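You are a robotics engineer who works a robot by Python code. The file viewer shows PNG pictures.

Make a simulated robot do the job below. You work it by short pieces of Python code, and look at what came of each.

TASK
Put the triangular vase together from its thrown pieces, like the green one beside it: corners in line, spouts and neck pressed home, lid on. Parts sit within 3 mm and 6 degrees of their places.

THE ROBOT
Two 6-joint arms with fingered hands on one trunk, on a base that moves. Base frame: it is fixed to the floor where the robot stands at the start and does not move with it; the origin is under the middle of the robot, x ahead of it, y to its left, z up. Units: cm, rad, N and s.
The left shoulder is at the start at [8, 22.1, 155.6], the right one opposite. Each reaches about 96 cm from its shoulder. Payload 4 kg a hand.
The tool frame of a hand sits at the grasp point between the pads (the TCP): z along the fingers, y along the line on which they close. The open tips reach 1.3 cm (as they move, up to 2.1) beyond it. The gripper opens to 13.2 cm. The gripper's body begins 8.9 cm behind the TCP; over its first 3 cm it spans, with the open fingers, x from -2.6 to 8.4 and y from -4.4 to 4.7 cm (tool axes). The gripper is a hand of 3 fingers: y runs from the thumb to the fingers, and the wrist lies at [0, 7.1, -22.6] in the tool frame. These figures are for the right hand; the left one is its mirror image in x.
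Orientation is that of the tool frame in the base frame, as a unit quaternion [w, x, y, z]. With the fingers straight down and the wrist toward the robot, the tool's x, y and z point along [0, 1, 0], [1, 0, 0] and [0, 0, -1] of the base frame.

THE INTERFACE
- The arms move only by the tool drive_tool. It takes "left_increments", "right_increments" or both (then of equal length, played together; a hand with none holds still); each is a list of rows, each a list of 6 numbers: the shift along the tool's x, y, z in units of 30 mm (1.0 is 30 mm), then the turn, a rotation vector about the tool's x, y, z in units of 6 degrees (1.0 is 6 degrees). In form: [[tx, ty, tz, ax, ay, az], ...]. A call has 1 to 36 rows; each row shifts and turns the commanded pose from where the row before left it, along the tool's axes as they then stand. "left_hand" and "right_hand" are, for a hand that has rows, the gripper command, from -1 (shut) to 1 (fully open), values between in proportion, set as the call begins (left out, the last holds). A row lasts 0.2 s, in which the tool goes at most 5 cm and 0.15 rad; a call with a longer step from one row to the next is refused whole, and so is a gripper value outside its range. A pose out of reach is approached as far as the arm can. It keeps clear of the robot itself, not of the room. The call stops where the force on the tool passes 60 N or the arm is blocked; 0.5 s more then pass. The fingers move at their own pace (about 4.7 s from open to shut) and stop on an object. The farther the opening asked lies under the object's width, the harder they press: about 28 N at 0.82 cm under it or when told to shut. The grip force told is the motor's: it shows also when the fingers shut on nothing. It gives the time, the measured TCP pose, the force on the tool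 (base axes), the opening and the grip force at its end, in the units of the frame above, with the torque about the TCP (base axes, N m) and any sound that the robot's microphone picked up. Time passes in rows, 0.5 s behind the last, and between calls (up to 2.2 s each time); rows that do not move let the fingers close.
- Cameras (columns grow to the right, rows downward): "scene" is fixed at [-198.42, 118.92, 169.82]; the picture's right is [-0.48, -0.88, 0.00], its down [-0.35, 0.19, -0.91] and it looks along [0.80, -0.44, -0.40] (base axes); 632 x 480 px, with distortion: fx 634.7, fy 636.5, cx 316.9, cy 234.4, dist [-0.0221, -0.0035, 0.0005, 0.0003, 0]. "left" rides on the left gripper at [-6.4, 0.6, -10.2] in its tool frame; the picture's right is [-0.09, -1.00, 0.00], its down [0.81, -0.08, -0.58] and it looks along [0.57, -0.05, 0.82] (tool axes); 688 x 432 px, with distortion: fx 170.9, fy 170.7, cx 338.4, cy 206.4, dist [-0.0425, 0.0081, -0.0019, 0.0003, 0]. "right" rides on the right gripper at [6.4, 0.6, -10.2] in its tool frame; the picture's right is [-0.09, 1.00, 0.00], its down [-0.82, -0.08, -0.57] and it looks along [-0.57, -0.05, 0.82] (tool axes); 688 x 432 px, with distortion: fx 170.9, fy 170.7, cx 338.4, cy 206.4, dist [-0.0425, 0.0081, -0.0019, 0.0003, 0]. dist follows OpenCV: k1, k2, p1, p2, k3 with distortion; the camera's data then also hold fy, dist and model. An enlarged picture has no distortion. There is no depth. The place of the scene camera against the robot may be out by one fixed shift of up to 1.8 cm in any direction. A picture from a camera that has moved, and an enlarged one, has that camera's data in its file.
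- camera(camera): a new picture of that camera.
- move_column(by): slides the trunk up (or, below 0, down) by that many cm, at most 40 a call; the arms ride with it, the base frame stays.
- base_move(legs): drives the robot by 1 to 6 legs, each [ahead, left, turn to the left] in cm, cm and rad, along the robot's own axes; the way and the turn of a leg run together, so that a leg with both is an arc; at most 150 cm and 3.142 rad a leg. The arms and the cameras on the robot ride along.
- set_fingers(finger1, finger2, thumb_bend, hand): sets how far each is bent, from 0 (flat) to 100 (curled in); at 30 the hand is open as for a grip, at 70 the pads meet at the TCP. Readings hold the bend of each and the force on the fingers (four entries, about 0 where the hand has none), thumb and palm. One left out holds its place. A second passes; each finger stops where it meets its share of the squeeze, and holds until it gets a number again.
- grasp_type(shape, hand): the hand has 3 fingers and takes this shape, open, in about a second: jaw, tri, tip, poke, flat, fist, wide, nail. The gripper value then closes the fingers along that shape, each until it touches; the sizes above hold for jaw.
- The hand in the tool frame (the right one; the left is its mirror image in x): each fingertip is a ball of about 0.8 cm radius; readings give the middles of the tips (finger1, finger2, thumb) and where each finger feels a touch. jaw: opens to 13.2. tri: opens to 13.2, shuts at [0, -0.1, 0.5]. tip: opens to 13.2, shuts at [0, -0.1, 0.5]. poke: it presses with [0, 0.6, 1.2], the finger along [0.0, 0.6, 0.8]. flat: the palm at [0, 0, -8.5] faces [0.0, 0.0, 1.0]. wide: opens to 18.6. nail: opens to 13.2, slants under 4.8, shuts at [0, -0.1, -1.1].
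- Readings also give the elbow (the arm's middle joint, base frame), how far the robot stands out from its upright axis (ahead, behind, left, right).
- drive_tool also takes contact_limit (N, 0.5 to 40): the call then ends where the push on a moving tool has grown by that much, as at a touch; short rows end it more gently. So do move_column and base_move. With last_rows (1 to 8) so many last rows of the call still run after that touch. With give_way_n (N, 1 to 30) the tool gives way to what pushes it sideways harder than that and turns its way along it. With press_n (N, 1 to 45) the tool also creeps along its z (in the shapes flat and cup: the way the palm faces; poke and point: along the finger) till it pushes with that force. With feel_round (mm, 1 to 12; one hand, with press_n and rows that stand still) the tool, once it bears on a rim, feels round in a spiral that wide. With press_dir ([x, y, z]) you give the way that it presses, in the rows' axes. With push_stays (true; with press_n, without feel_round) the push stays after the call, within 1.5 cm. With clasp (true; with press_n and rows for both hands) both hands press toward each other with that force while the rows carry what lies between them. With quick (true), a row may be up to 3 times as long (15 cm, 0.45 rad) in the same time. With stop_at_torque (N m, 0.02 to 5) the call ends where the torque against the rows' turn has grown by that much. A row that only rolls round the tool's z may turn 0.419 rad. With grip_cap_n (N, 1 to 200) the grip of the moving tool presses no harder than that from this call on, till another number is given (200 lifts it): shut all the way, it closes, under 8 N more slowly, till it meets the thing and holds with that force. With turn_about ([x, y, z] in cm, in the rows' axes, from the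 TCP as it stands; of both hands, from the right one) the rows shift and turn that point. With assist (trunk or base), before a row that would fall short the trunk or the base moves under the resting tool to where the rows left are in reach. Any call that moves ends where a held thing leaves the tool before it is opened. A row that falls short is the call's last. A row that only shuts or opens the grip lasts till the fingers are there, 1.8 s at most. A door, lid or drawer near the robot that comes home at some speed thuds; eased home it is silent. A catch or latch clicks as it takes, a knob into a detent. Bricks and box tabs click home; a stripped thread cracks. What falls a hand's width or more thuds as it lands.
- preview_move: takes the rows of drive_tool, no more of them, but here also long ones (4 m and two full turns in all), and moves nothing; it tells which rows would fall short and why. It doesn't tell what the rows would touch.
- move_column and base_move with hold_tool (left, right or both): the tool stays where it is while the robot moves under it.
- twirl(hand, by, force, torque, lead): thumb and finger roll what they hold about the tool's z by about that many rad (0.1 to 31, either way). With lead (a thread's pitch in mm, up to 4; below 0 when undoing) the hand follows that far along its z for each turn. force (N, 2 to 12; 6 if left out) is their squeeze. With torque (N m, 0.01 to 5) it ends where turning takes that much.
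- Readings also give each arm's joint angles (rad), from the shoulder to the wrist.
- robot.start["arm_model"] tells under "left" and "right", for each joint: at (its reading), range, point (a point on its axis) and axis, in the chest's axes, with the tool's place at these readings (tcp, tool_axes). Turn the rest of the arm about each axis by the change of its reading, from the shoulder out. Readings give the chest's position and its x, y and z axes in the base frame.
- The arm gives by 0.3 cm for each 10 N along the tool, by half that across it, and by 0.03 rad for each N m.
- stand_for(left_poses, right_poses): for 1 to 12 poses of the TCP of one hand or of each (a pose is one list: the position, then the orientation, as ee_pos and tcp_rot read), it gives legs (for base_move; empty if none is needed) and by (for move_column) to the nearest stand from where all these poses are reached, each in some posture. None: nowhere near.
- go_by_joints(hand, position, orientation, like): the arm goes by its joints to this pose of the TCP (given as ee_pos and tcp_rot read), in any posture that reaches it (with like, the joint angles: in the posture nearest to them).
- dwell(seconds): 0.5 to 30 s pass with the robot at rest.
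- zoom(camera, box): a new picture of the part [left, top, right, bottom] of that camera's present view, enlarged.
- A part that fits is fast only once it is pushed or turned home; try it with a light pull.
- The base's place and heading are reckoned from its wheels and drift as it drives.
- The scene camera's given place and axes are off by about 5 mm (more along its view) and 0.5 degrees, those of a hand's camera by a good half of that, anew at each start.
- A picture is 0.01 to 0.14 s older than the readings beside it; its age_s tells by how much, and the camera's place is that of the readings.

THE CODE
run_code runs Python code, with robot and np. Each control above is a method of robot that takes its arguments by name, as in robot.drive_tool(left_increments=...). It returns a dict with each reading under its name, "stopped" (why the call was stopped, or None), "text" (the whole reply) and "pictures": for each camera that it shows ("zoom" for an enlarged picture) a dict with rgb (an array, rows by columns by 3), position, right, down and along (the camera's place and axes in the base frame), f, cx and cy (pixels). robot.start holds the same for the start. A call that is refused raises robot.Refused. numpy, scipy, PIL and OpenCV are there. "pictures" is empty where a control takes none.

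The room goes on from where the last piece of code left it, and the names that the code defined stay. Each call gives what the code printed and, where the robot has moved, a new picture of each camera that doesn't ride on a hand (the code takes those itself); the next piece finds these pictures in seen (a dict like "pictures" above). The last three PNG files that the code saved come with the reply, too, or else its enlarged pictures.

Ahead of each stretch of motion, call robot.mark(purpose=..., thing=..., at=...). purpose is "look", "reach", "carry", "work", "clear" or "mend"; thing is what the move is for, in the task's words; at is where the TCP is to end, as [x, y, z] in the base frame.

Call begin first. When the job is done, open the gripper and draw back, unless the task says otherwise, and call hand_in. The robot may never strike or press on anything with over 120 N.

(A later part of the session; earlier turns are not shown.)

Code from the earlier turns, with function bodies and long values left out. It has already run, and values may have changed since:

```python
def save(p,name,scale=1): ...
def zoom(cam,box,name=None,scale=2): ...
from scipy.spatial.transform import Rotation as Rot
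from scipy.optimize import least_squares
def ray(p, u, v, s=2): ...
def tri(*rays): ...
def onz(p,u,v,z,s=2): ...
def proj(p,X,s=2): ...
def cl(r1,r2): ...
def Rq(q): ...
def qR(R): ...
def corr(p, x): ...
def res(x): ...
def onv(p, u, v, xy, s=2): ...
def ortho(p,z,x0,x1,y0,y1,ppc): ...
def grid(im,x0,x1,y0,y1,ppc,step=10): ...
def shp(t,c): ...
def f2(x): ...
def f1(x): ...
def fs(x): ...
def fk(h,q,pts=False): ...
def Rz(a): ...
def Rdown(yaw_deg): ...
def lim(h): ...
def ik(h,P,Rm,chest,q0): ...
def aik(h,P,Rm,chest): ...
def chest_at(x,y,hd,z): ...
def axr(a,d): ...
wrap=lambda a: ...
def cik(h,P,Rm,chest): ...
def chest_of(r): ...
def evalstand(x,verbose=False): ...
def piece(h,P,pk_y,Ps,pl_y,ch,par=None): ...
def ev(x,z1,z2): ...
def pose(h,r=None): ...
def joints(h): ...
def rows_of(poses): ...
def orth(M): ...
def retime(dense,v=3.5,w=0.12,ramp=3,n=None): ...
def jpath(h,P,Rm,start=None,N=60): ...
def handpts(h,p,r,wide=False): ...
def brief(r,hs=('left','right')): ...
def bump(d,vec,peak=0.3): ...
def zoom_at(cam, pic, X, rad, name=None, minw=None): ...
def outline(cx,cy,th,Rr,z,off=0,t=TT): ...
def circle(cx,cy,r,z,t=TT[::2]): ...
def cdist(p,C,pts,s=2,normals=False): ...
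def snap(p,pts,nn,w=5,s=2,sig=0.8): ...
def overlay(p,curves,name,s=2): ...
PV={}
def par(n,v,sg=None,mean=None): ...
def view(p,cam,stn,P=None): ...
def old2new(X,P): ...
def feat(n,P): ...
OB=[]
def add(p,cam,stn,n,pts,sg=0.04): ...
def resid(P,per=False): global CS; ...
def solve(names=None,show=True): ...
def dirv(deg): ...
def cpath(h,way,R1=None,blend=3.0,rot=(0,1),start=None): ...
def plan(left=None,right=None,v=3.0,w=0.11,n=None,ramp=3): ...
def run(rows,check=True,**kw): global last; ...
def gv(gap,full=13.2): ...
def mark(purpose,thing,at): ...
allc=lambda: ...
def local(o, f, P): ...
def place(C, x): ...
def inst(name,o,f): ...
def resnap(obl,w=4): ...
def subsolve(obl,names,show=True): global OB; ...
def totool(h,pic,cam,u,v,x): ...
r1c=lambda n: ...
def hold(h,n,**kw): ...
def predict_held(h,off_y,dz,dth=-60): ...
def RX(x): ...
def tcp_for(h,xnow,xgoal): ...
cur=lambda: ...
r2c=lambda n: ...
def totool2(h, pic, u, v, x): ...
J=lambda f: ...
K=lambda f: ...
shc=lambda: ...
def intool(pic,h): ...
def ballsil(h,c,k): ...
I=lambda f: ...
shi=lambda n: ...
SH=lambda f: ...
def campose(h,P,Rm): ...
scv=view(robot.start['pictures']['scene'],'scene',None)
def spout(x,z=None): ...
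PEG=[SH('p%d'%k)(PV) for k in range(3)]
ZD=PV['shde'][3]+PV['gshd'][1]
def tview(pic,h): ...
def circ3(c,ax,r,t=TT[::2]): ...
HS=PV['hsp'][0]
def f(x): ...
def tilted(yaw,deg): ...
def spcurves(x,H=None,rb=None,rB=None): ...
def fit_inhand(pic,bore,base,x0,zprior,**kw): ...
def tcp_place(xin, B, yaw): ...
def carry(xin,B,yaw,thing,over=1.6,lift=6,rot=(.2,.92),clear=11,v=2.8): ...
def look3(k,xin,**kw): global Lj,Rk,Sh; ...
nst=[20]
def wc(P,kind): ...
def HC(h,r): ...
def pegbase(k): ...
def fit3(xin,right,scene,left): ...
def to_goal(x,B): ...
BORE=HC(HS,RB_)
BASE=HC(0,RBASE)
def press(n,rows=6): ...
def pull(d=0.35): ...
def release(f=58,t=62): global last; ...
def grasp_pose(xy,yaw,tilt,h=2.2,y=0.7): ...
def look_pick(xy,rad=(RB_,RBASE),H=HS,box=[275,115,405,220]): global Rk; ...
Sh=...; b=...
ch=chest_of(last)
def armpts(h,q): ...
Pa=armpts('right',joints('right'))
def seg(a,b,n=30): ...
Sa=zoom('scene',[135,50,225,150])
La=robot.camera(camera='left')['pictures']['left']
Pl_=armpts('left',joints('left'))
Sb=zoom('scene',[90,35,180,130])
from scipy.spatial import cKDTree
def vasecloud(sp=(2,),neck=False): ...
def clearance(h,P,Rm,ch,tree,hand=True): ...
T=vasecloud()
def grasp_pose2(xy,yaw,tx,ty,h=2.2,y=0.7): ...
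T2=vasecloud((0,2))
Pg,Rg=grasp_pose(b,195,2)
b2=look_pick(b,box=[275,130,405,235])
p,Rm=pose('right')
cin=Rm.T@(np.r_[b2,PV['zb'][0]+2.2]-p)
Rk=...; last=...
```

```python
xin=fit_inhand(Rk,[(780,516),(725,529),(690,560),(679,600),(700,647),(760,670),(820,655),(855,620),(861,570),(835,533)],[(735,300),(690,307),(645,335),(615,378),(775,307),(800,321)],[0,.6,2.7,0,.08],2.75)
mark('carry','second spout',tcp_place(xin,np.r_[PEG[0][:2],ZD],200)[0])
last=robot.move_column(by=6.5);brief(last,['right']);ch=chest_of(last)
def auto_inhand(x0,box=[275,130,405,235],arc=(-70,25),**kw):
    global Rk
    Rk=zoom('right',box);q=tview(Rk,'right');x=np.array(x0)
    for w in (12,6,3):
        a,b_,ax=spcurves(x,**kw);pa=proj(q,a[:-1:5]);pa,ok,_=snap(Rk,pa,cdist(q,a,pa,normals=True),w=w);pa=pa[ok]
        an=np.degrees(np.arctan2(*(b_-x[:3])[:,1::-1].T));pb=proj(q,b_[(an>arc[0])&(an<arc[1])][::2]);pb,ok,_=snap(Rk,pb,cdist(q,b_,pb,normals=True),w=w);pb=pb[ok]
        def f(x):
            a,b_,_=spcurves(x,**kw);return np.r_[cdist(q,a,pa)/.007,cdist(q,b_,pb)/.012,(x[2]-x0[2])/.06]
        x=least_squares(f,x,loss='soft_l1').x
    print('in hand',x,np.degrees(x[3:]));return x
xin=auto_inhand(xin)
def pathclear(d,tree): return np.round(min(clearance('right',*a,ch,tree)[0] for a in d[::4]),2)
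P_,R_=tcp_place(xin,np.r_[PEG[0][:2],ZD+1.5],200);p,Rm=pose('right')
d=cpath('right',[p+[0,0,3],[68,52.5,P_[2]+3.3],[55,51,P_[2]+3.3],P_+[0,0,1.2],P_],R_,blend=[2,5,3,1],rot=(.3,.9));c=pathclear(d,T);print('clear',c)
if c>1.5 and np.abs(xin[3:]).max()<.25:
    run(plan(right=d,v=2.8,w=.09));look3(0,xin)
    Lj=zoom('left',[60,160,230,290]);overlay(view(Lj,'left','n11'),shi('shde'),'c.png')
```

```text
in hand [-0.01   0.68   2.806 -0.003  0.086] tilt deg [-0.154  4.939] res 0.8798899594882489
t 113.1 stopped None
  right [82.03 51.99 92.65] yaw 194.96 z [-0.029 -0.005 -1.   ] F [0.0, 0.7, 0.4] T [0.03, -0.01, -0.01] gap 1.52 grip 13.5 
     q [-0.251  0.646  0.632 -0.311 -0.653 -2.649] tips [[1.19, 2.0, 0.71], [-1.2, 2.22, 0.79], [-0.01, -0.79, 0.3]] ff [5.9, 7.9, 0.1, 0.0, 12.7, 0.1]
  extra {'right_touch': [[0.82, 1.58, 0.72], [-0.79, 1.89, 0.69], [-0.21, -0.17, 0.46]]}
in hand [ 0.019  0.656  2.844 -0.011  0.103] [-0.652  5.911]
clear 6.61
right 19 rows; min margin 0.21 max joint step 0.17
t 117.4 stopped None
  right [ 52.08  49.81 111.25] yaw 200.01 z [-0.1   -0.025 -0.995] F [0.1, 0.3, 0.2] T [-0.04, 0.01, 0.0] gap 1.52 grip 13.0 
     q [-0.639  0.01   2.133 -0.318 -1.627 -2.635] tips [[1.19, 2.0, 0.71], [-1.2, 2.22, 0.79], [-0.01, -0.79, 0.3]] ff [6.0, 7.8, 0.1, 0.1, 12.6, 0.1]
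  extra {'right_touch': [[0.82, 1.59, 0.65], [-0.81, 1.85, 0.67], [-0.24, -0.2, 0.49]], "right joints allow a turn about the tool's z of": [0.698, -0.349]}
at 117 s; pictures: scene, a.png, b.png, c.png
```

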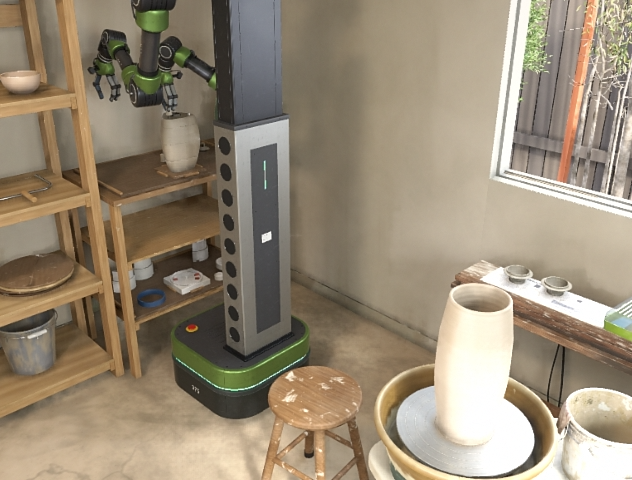

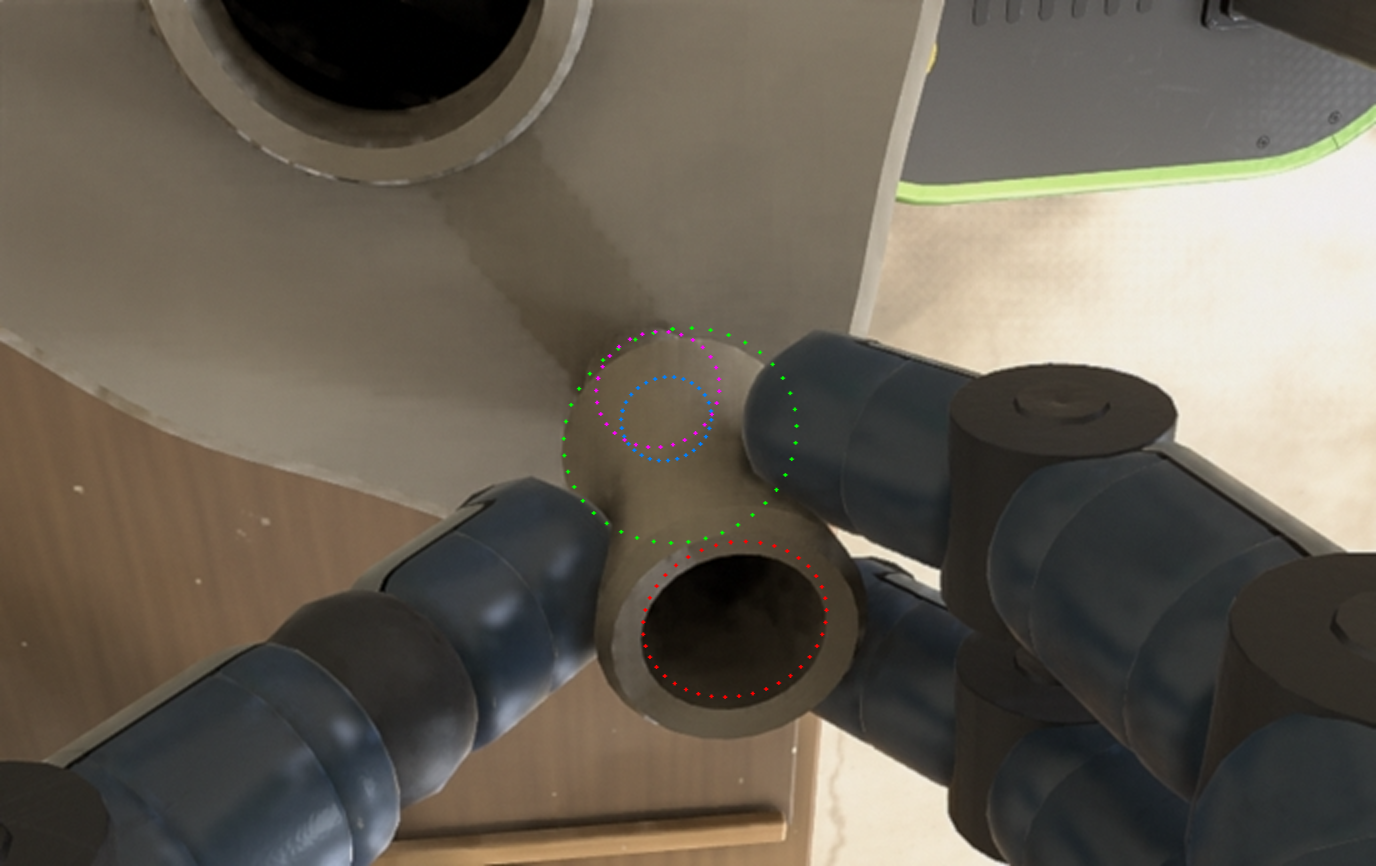

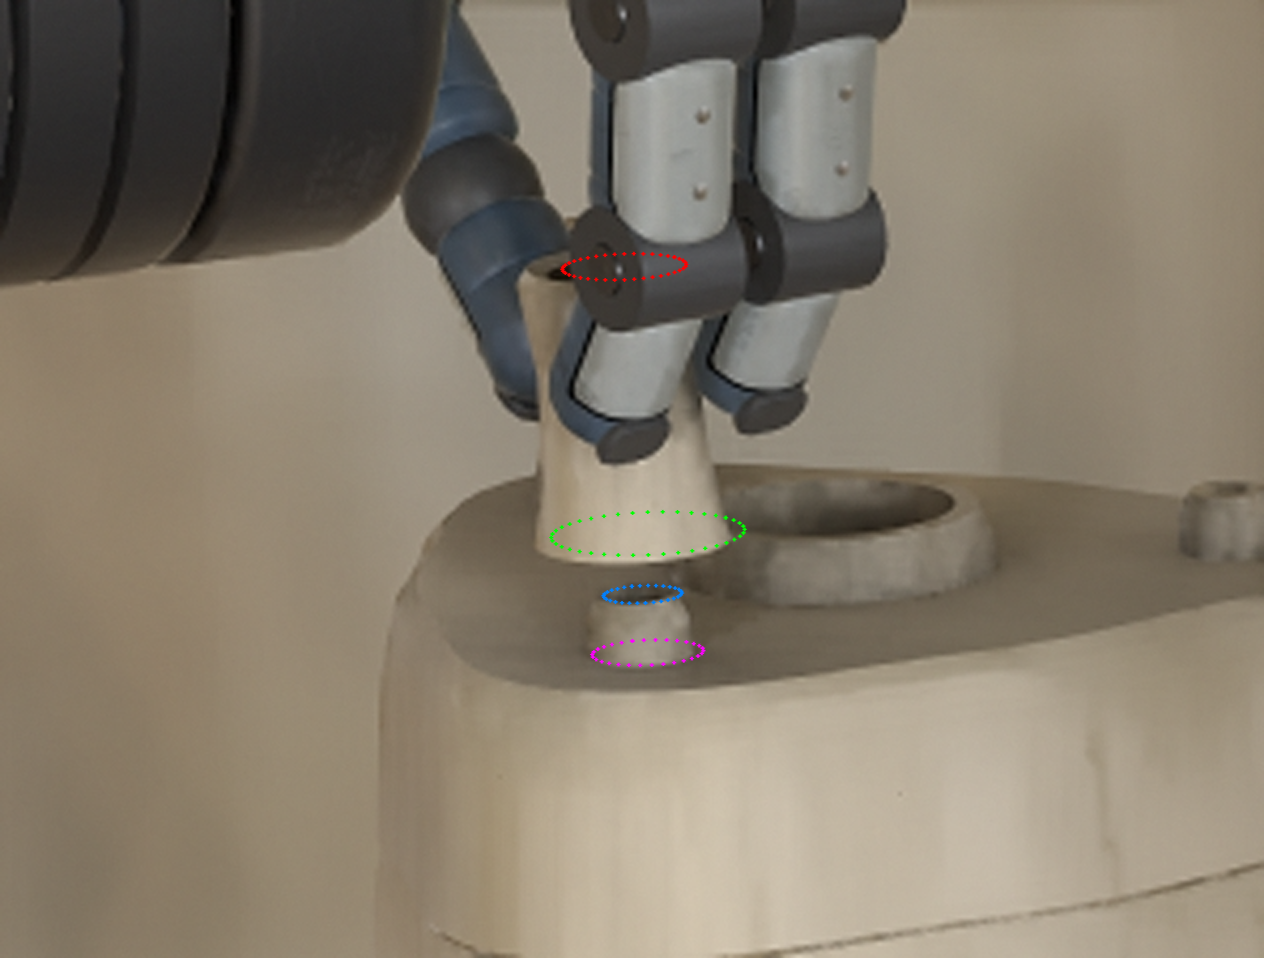

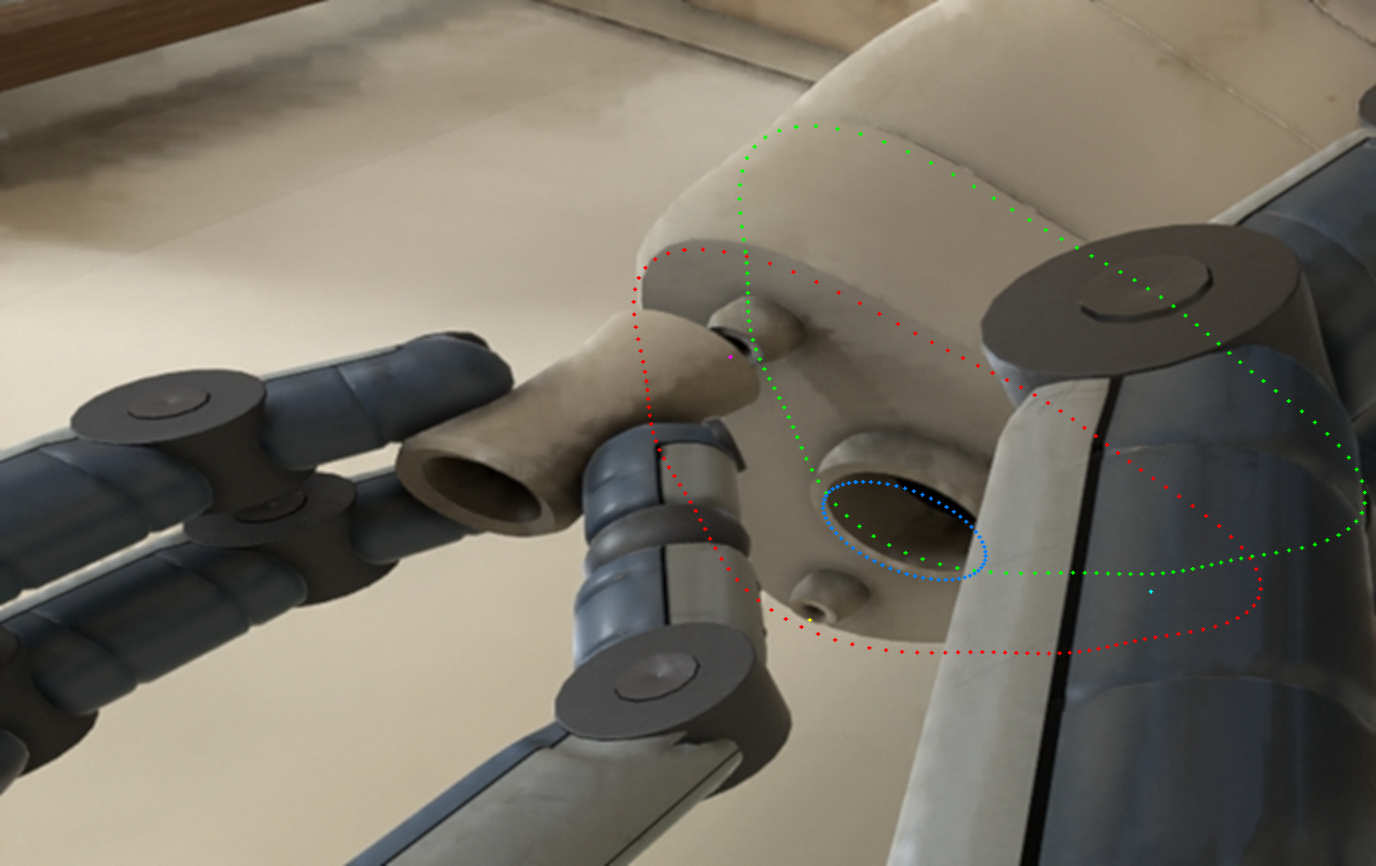

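```python
def fit3(xin,right,scene,left):
    p,Rm=pose('right');ax=Rm@spcurves(xin)[2];par('held',np.r_[p+Rm@xin[:3],ax[:2]/ax[2]],[.3,.3,.3,.1,.1]);x0=PV['held'].copy()
    nst[0]+=3;sr,sl,ss=['n%d'%(nst[0]+i) for i in range(3)];par(sr,np.zeros(6),[.003]*3+[.15]*3);par(sl,PV['n11'],[.004]*3+[.15]*3);par(ss,np.zeros(6),[1e-5]*3+[.1]*3)
    k0=len(OB)
    for f,pts in right: add(Rk,'right',sr,f,pts,.015)
    for f,pts in scene: add(Sh,'scene',ss,f,pts,.025)
    for f,pts in left: add(Lj,'left',sl,f,pts,.04)
    ob=OB[k0:];del OB[k0:];N=['held',sr,sl,ss]
    subsolve(ob,N,False);resnap(ob);subsolve(ob,N);print('vs kinematic',PV['held']-x0)
    return PV['held'].copy(),sr
HP=lambda h:(lambda P: wc(P,0)[0]+h*wc(P,0)[1])
x,sr=fit3(xin,[(BORE,[(745,555),(690,567),(654,598),(643,637),(660,683),(720,709),(780,695),(817,660),(826,615),(803,574)]),(BASE,[(700,337),(740,346),(563,460),(575,495),(600,367)]),
   (SH('cin'),[(195,20),(235,82),(295,128),(375,148),(450,135),(510,90),(545,30)]),(SH('top'),[(20,340),(100,392),(200,442),(300,473),(410,507),(920,20),(893,130),(872,230),(855,310)])],
  [(BASE,[(536,542),(560,558),(610,564),(660,561)]),(HP(0),(633,541)),(SH('p0'),(635,594)),(lambda P:np.r_[PEG[0][:2],ZD],(640,655))],
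  [(SH('p1'),(815,610)),(SH('cin'),[(828,505),(850,479),(890,477),(935,494),(965,518),(850,538),(900,563),(945,571)]),(SH('top'),[(642,290),(660,250),(710,239),(780,256),(870,297),(960,342),(860,638),(920,642)]),
   (BORE,[(422,472),(445,457),(490,468),(530,492),(541,512),(515,522),(470,510),(435,490)]),(BASE,[(650,309),(690,319),(725,340),(752,368),(758,393)])])
def lower(x,k):
    global xin
    print('base - peg',x[:3]-np.r_[PEG[k][:2],ZD],'tilt',np.degrees(x[3:]))
    if np.abs(x[:2]-PEG[k][:2]).max()>.45 or np.abs(x[3:]).max()>.08: raise RuntimeError('check')
    P_,R_=to_goal(x,np.r_[PEG[k][:2],ZD+0.95]);p,Rm=pose('right');ax=Rm.T@np.array([x[3],x[4],1.]);xin=np.r_[Rm.T@(x[:3]-p),ax[:2]/-ax[2]]
    run(plan(right=cpath('right',[P_,P_+[0,0,-1.0]],R_,rot=(0,.35),blend=.15),n=8,ramp=1),contact_limit=4);print('above seat',last['right_ee_pos'][2]-(P_[2]-.95))
lower(x,0);look3(0,xin)
```

```text
held [50.9608, 49.6359, 108.455, -0.001, 0.0123] +- [0.015 0.015 0.015 0.005 0.005]
n25 [0.0066, 0.0075, 0.0001, 0.0861, 0.1364, 0.1065] +- [0.004 0.004 0.002 0.056 0.06  0.031]
n26 [0.0052, -0.0038, -0.0093, -0.0248, -0.0739, 0.0686] +- [0.002 0.003 0.004 0.096 0.093 0.089]
n27 [0.0, 0.0, 0.0, 0.103, -0.0137, 0.0238] +- [0.    0.    0.    0.028 0.024 0.097]
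rms [0.01, 0.01, 0.038, 0.042, 0.019, 0.008, 0.011, 0.023, 0.029, 0.079, 0.023, 0.014, 0.047]
vs kinematic [-0.227  0.138 -0.033 -0.001  0.012]
base - peg [-0.246  0.003  1.526] tilt [-0.055  0.707]
right 8 rows; min margin 0.36 max joint step 0.01
t 119.4 stopped None
  right [ 52.26  49.83 109.88] yaw 200.02 z [-0.099 -0.019 -0.995] F [-0.4, -0.9, 2.0] T [-0.01, 0.04, 0.01] gap 1.51 grip 14.0 
     q [-0.63  -0.009  2.105 -0.311 -1.573 -2.625] tips [[1.19, 2.0, 0.71], [-1.2, 2.22, 0.79], [-0.01, -0.79, 0.3]] ff [6.5, 7.8, 0.0, 0.0, 13.0, 0.0]
  extra {'right_touch': [[0.72, 1.59, 0.62], [-0.81, 1.82, 0.68], [-0.23, -0.22, 0.49]], "right joints allow a turn about the tool's z of": [0.873, -0.349], 'heard': 'snap'}
above seat 0.15527400563553329
at 119 s; pictures: scene, a.png, b.png, c.png
```

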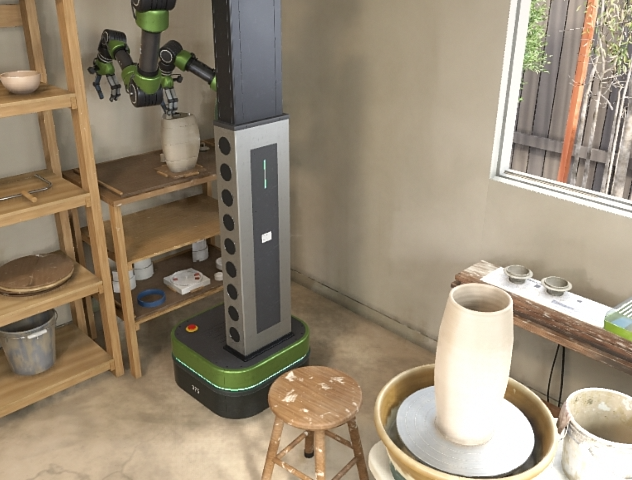

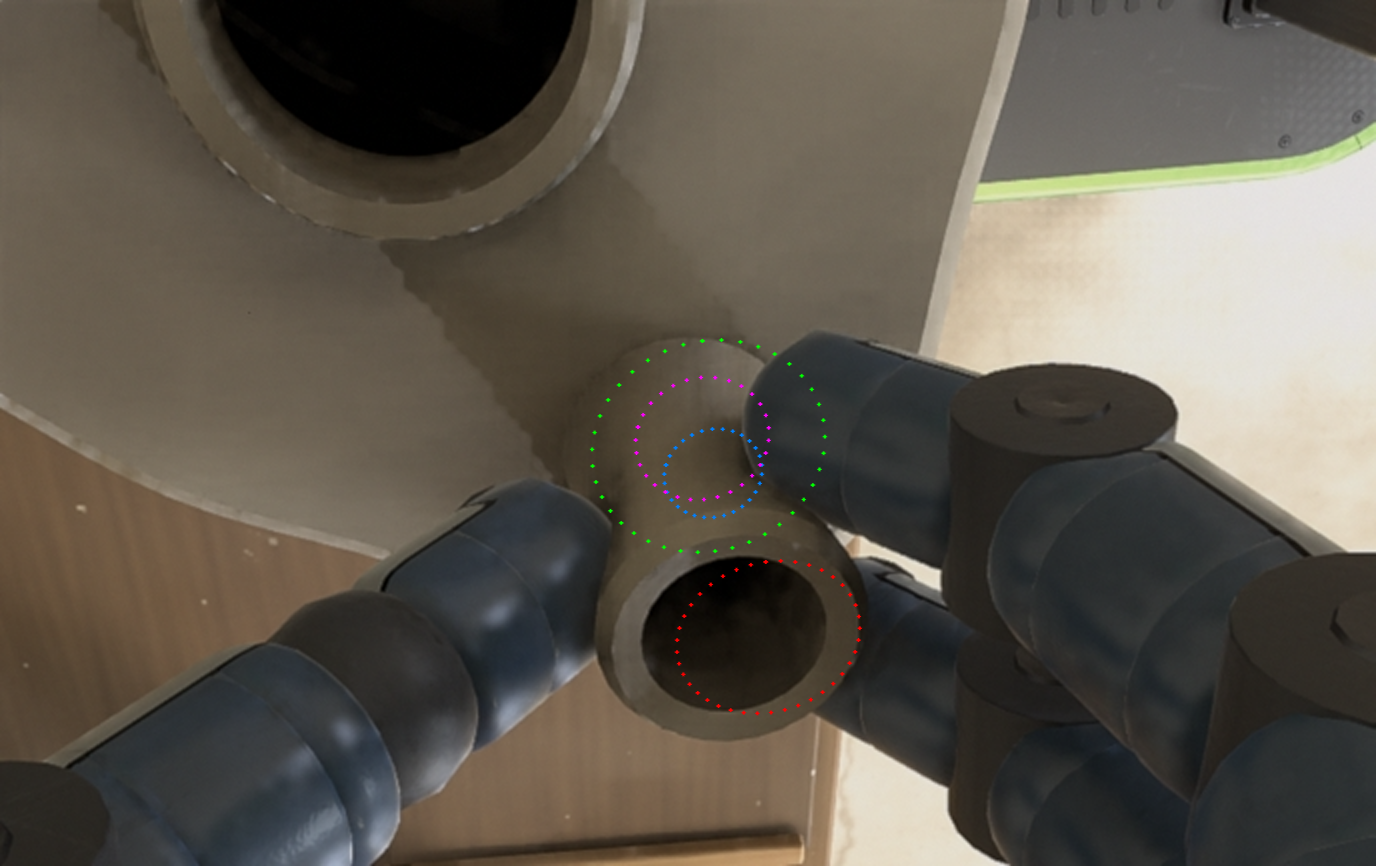

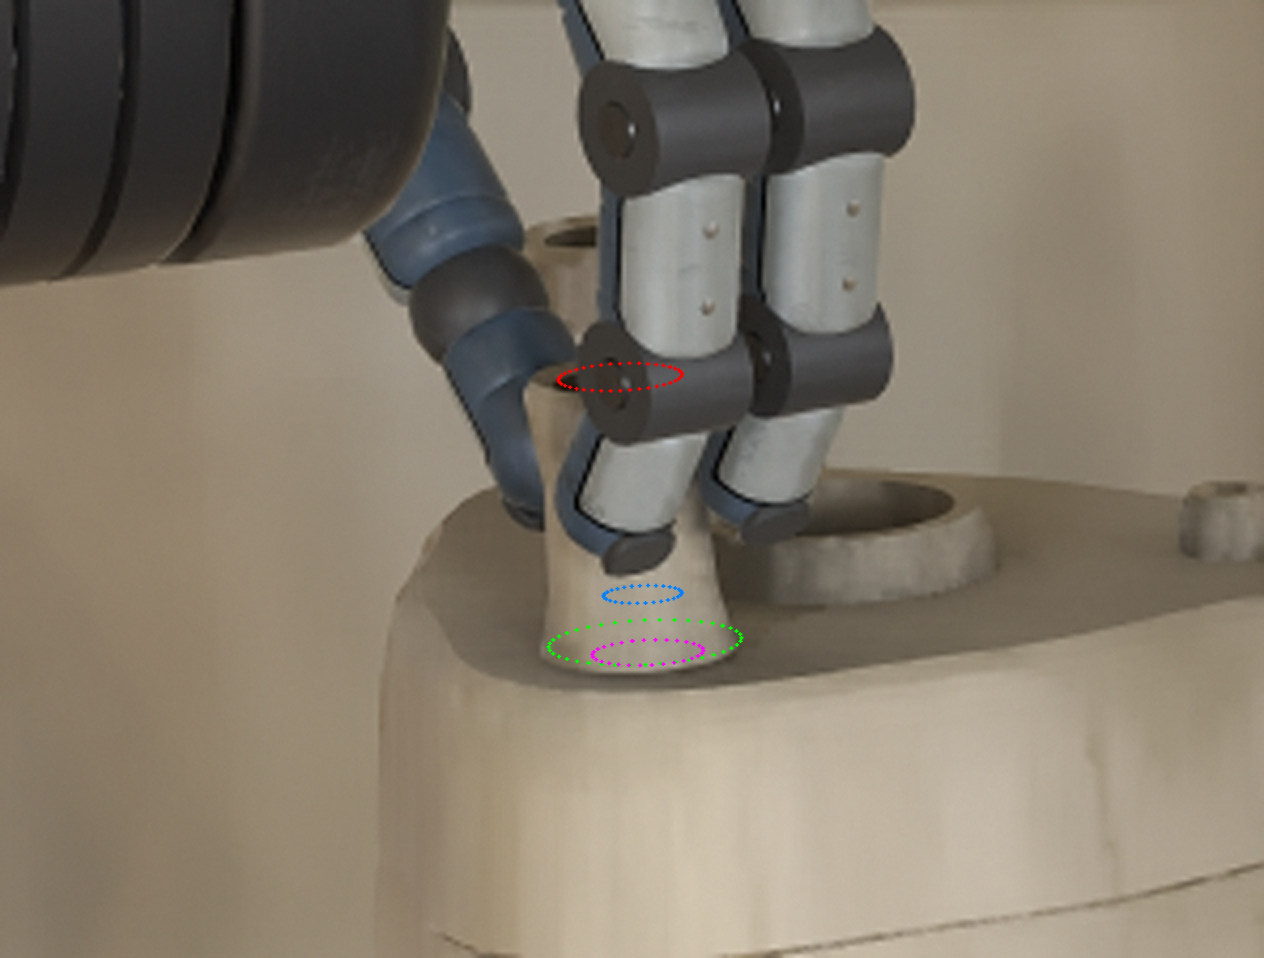

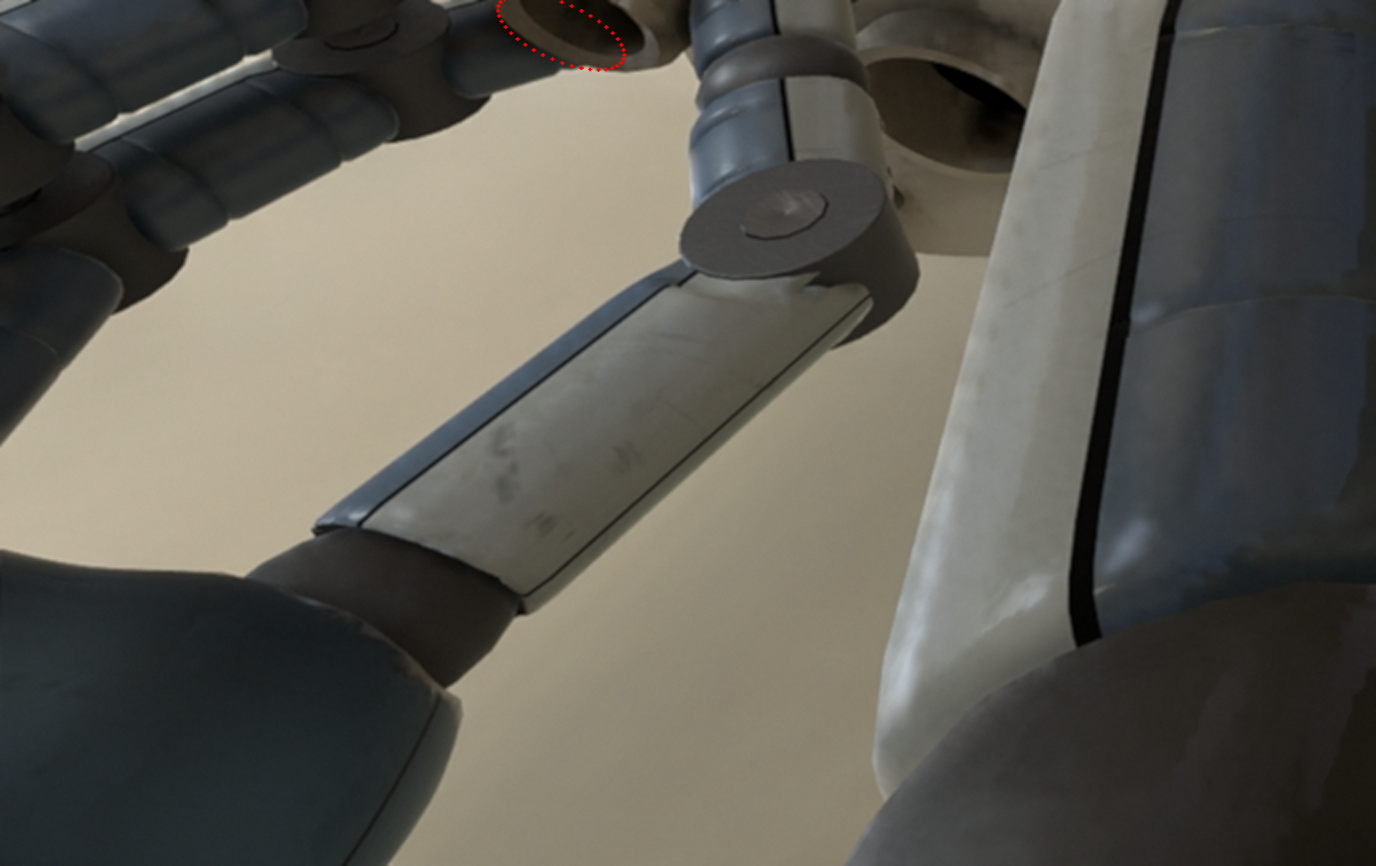

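```python
def vert(d,n=3,still=2,**kw):
    p,Rm=pose('right');u=Rm.T@[0,0,1]
    return run({'right_increments':[[float(v) for v in np.r_[u*d/n/3,0,0,0]]]*n+[[0.0]*6]*still},check=False,**kw)
def look3(k,xin,**kw):
    global Rk,Sh,Lj
    p,Rm=pose('right');cs=[c@Rm.T+p for c in spcurves(xin,**kw)[:2]];X=PEG[k] if k<3 else SH('c')(PV)
    pg=[circle(X[0],X[1],.5 if k<3 else PV['rcol'][0],X[2])[::4],circle(X[0],X[1],.71 if k<3 else 2.24,ZD)[::4]]
    Rk=zoom('right',[270,125,410,235] if k<3 else [225,60,465,270]);overlay(view(Rk,'right',None),[c[::3] for c in cs]+pg,'a.png')
    w=14 if k<3 else 20
    u=proj(scv,X+[0,0,1.5],1)[0];Sh=zoom('scene',[u[0]-w,u[1]-.75*w,u[0]+w,u[1]+.75*w]);overlay(view(Sh,'scene',None),[c[::3] for c in cs]+pg,'b.png')
    Lj=zoom('left',[85,185,235,295]);overlay(view(Lj,'left','n26'),[c[::3] for c in cs]+pg,'c.png')
mark('work','second spout',pose('right')[0])
vert(-0.33);fz=last['right_mean force'][2]
u=proj(scv,PEG[0],1)[0];zoom('scene',[u[0]-14,u[1]-10.5,u[0]+14,u[1]+10.5],'a.png')
vert((fz+2)/21,still=3);zoom('scene',[u[0]-14,u[1]-10.5,u[0]+14,u[1]+10.5],'b.png')
```

```text
t 120.4 stopped None
  right [ 52.35  49.9  109.53] yaw 200.03 z [-0.097 -0.017 -0.995] F [0.6, -1.0, 8.4] T [-0.03, 0.07, 0.02] gap 1.53 grip 14.7 
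     q [-0.628 -0.009  2.101 -0.311 -1.569 -2.623] tips [[1.19, 2.0, 0.71], [-1.2, 2.22, 0.79], [-0.01, -0.79, 0.3]] ff [7.0, 8.1, 0.0, 0.1, 13.9, 0.0]
  extra {'left_mean force': [0.25, -0.14, -0.05], 'right_mean force': [0.22, -1.22, 7.39], 'right_touch': [[0.78, 1.55, 0.71], [-0.82, 1.79, 0.7], [-0.19, -0.16, 0.49]], "right joints allow a turn about the tool's z of": [0.873, -0.349]}
t 121.7 stopped None
  right [ 52.33  49.83 109.78] yaw 200.02 z [-0.099 -0.019 -0.995] F [1.0, -1.0, 0.2] T [0.0, -0.01, 0.0] gap 1.55 grip 14.0 
     q [-0.63  -0.009  2.107 -0.312 -1.574 -2.623] tips [[1.19, 2.0, 0.71], [-1.2, 2.22, 0.79], [-0.01, -0.79, 0.3]] ff [6.2, 7.7, 0.0, 0.0, 13.4, 0.0]
  extra {'left_mean force': [0.08, -0.23, -0.02], 'right_mean force': [0.64, -0.67, 0.63], 'right_touch': [[0.8, 1.69, 0.7], [-0.84, 1.81, 0.7], [-0.2, -0.25, 0.47]], "right joints allow a turn about the tool's z of": [0.873, -0.349]}
at 122 s; pictures: scene, a.png, b.png
```

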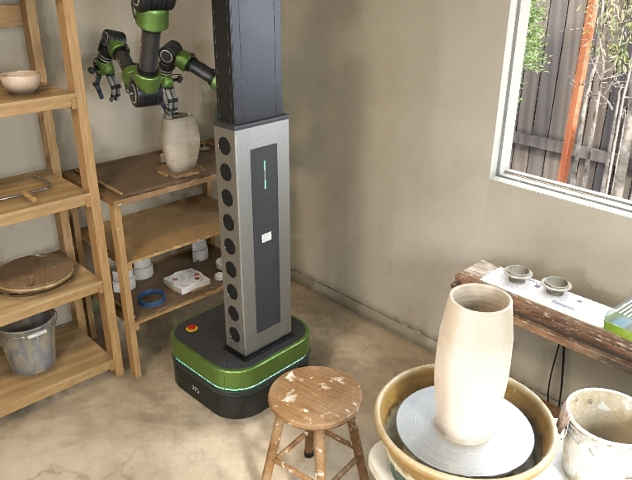

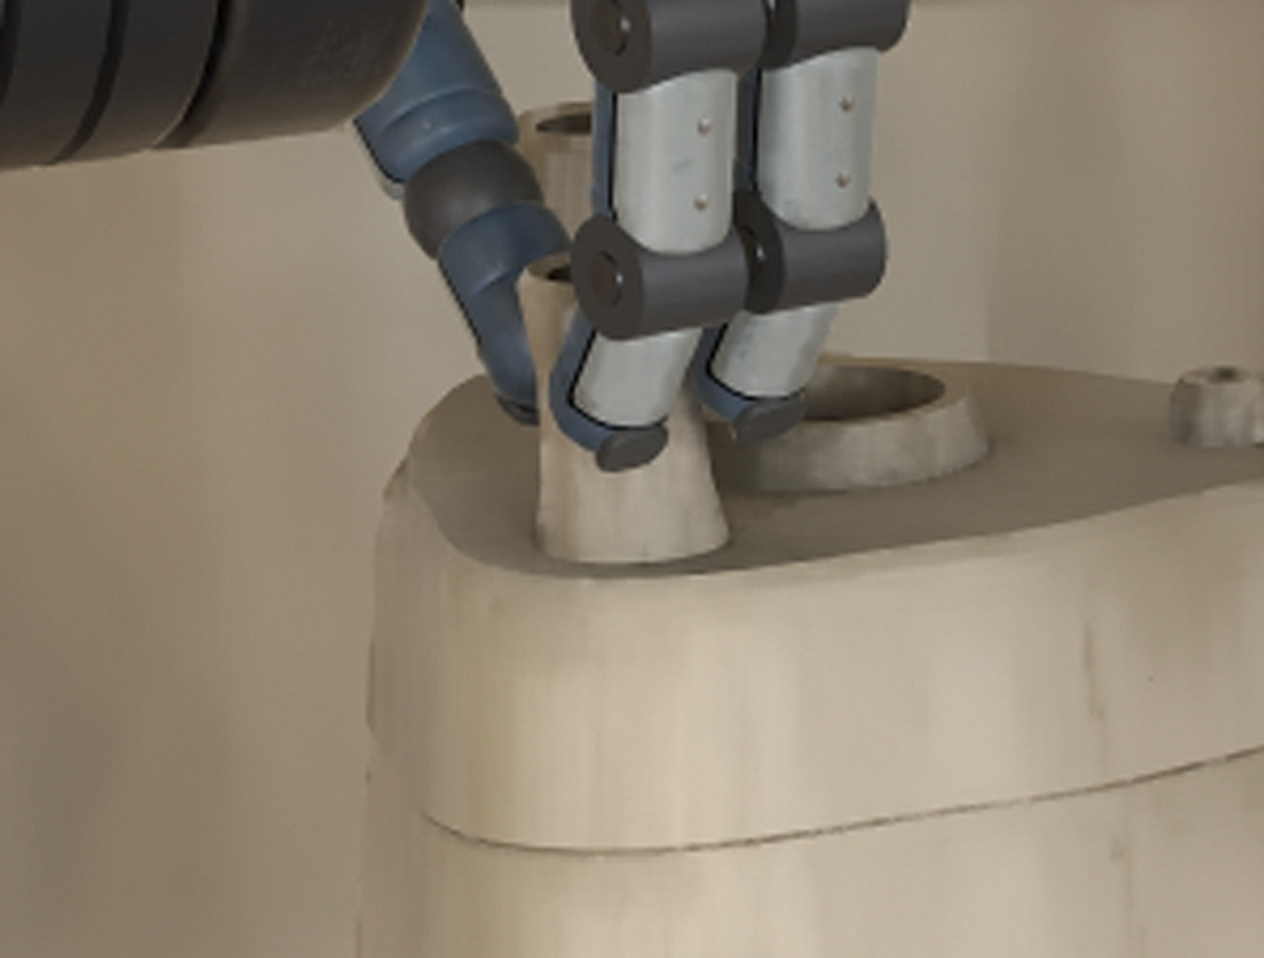

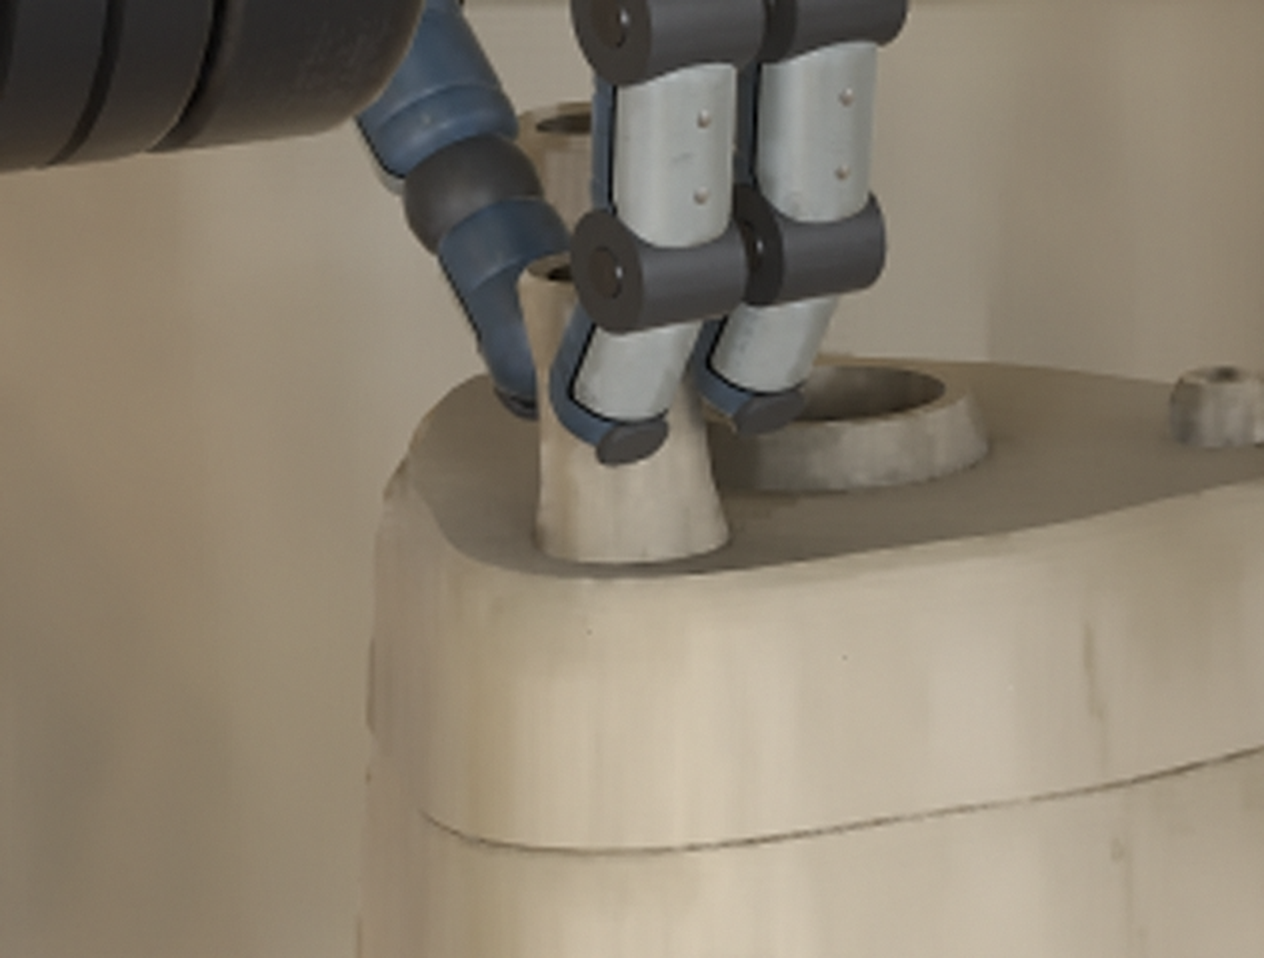

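```python
vert(0.17,n=2,still=3);ch=chest_of(last)
for tx,ty,yaw in ((6,6,200),(6,8,199),(6,10,197),(7,8,199)):
    Pg,Rg=grasp_pose2(PV['C'],yaw,tx,ty);print(tx,ty,yaw,[np.round(clearance('right',Pg+[0,0,dz],Rg,ch,T2),2).tolist() for dz in (0,3,6,10,15)])
Pg,Rg=grasp_pose2(PV['C'],198.5,6,8.5);p,Rm=pose('right')
d=cpath('right',[p+[0,0,4.3],[68,49.5,p[2]+4.3],Pg+[1.5,0,19],Pg+[0.7,0,8],Pg+[0,0,3.3]],Rg,blend=[1.5,5,4,2],rot=(.15,.7))
print(pathclear(d,T2),'tips',min(T2.query(a+np.array([[1.2,2.9,.5],[-1.2,2.9,.5],[0,-2.3,.4],[1.2,5.4,-4.7],[-1.2,5.4,-4.7]])@r.T)[0].min()-.9 for a,r in d[12:]))
rows=plan(right=d,v=2.8);print(robot.preview_move(**rows)['text'])
```

```text
t 122.8 stopped None
  right [ 52.19  49.83 109.71] yaw 200.12 z [-0.099 -0.019 -0.995] F [-0.1, -0.9, -1.2] T [0.04, 0.02, 0.03] gap 1.56 grip 13.0 
     q [-0.632 -0.009  2.108 -0.312 -1.576 -2.625] tips [[1.19, 2.0, 0.71], [-1.2, 2.22, 0.79], [-0.01, -0.79, 0.3]] ff [6.1, 7.6, 0.0, 0.1, 12.6, 0.0]
  extra {'left_mean force': [0.26, 0.16, 0.29], 'right_mean force': [0.31, -0.36, -2.36], 'right_touch': [[0.8, 1.57, 0.64], [-0.81, 1.78, 0.69], [-0.19, -0.14, 0.55]], "right joints allow a turn about the tool's z of": [0.873, -0.349]}
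6 6 200 [[1.12, 0.15], [1.84, 0.14], [3.3, 0.13], [5.88, 0.12], [8.02, 0.12]]
6 8 199 [[1.73, 0.14], [2.32, 0.14], [3.66, 0.14], [6.13, 0.13], [8.11, 0.13]]
6 10 197 [[1.88, 0.16], [2.74, 0.16], [3.97, 0.16], [6.35, 0.16], [8.17, 0.16]]
7 8 199 [[1.83, 0.14], [2.45, 0.13], [3.79, 0.13], [6.24, 0.13], [8.3, 0.13]]
3.05 tips 2.4016952477415643
right 19 rows; min margin 0.12 max joint step 0.09
every row is in reach
right fingertips at the last pose, as now bent (base frame): [[70.4, 47.3, 88.8], [69.5, 49.6, 89.1], [72.7, 49.3, 89.0]]
at 123 s; pictures: scene
```

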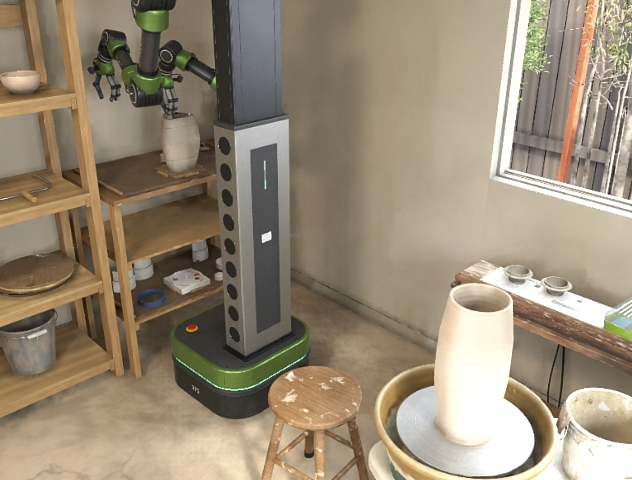

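```python
mark('clear','second spout',Pg+[0,0,3.3])
if release():
    mark('reach','third spout',Pg);run(rows)
    c_=look_pick(PV['C'],box=[275,115,415,230]);Sa=zoom('scene',[135,80,225,170],'b.png')
```

```text
t 123.8 stopped None
  right [ 52.21  49.86 109.92] yaw 200.02 z [-0.099 -0.019 -0.995] F [-0.2, 0.1, -0.6] T [0.0, 0.0, 0.01] gap 3.89 grip 0.0 
     q [-0.63  -0.007  2.11  -0.311 -1.578 -2.627] tips [[1.16, 2.92, 0.58], [-1.15, 2.97, 0.62], [-0.08, -2.25, 0.45]] ff [0.0, 0.0, 0.1, 0.0, 0.0, 0.1]
  extra {'left_mean force': [-0.04, -0.14, -0.17], 'right_mean force': [0.24, -0.06, -0.9]}
t 128.0 stopped None
  right [72.19 49.04 89.48] yaw 198.38 z [-0.151  0.11  -0.982] F [0.2, 0.3, 0.0] T [-0.02, -0.03, 0.02] gap 3.83 grip 0.1 
     q [-0.227  0.314  1.086 -0.01  -0.792 -2.852] tips [[1.29, 2.97, 0.58], [-1.15, 2.97, 0.62], [0.02, -2.17, 0.39]] ff [0.0, 0.0, 0.0, 0.1, 0.0, 0.0]
  extra {"right joints allow a turn about the tool's z of": [1.571, 0.0]}
seen at [70.7   27.187] off [ -0.562 -21.563] median res 0.0004903380504187505 19
at 128 s; pictures: scene, a.png, b.png
```

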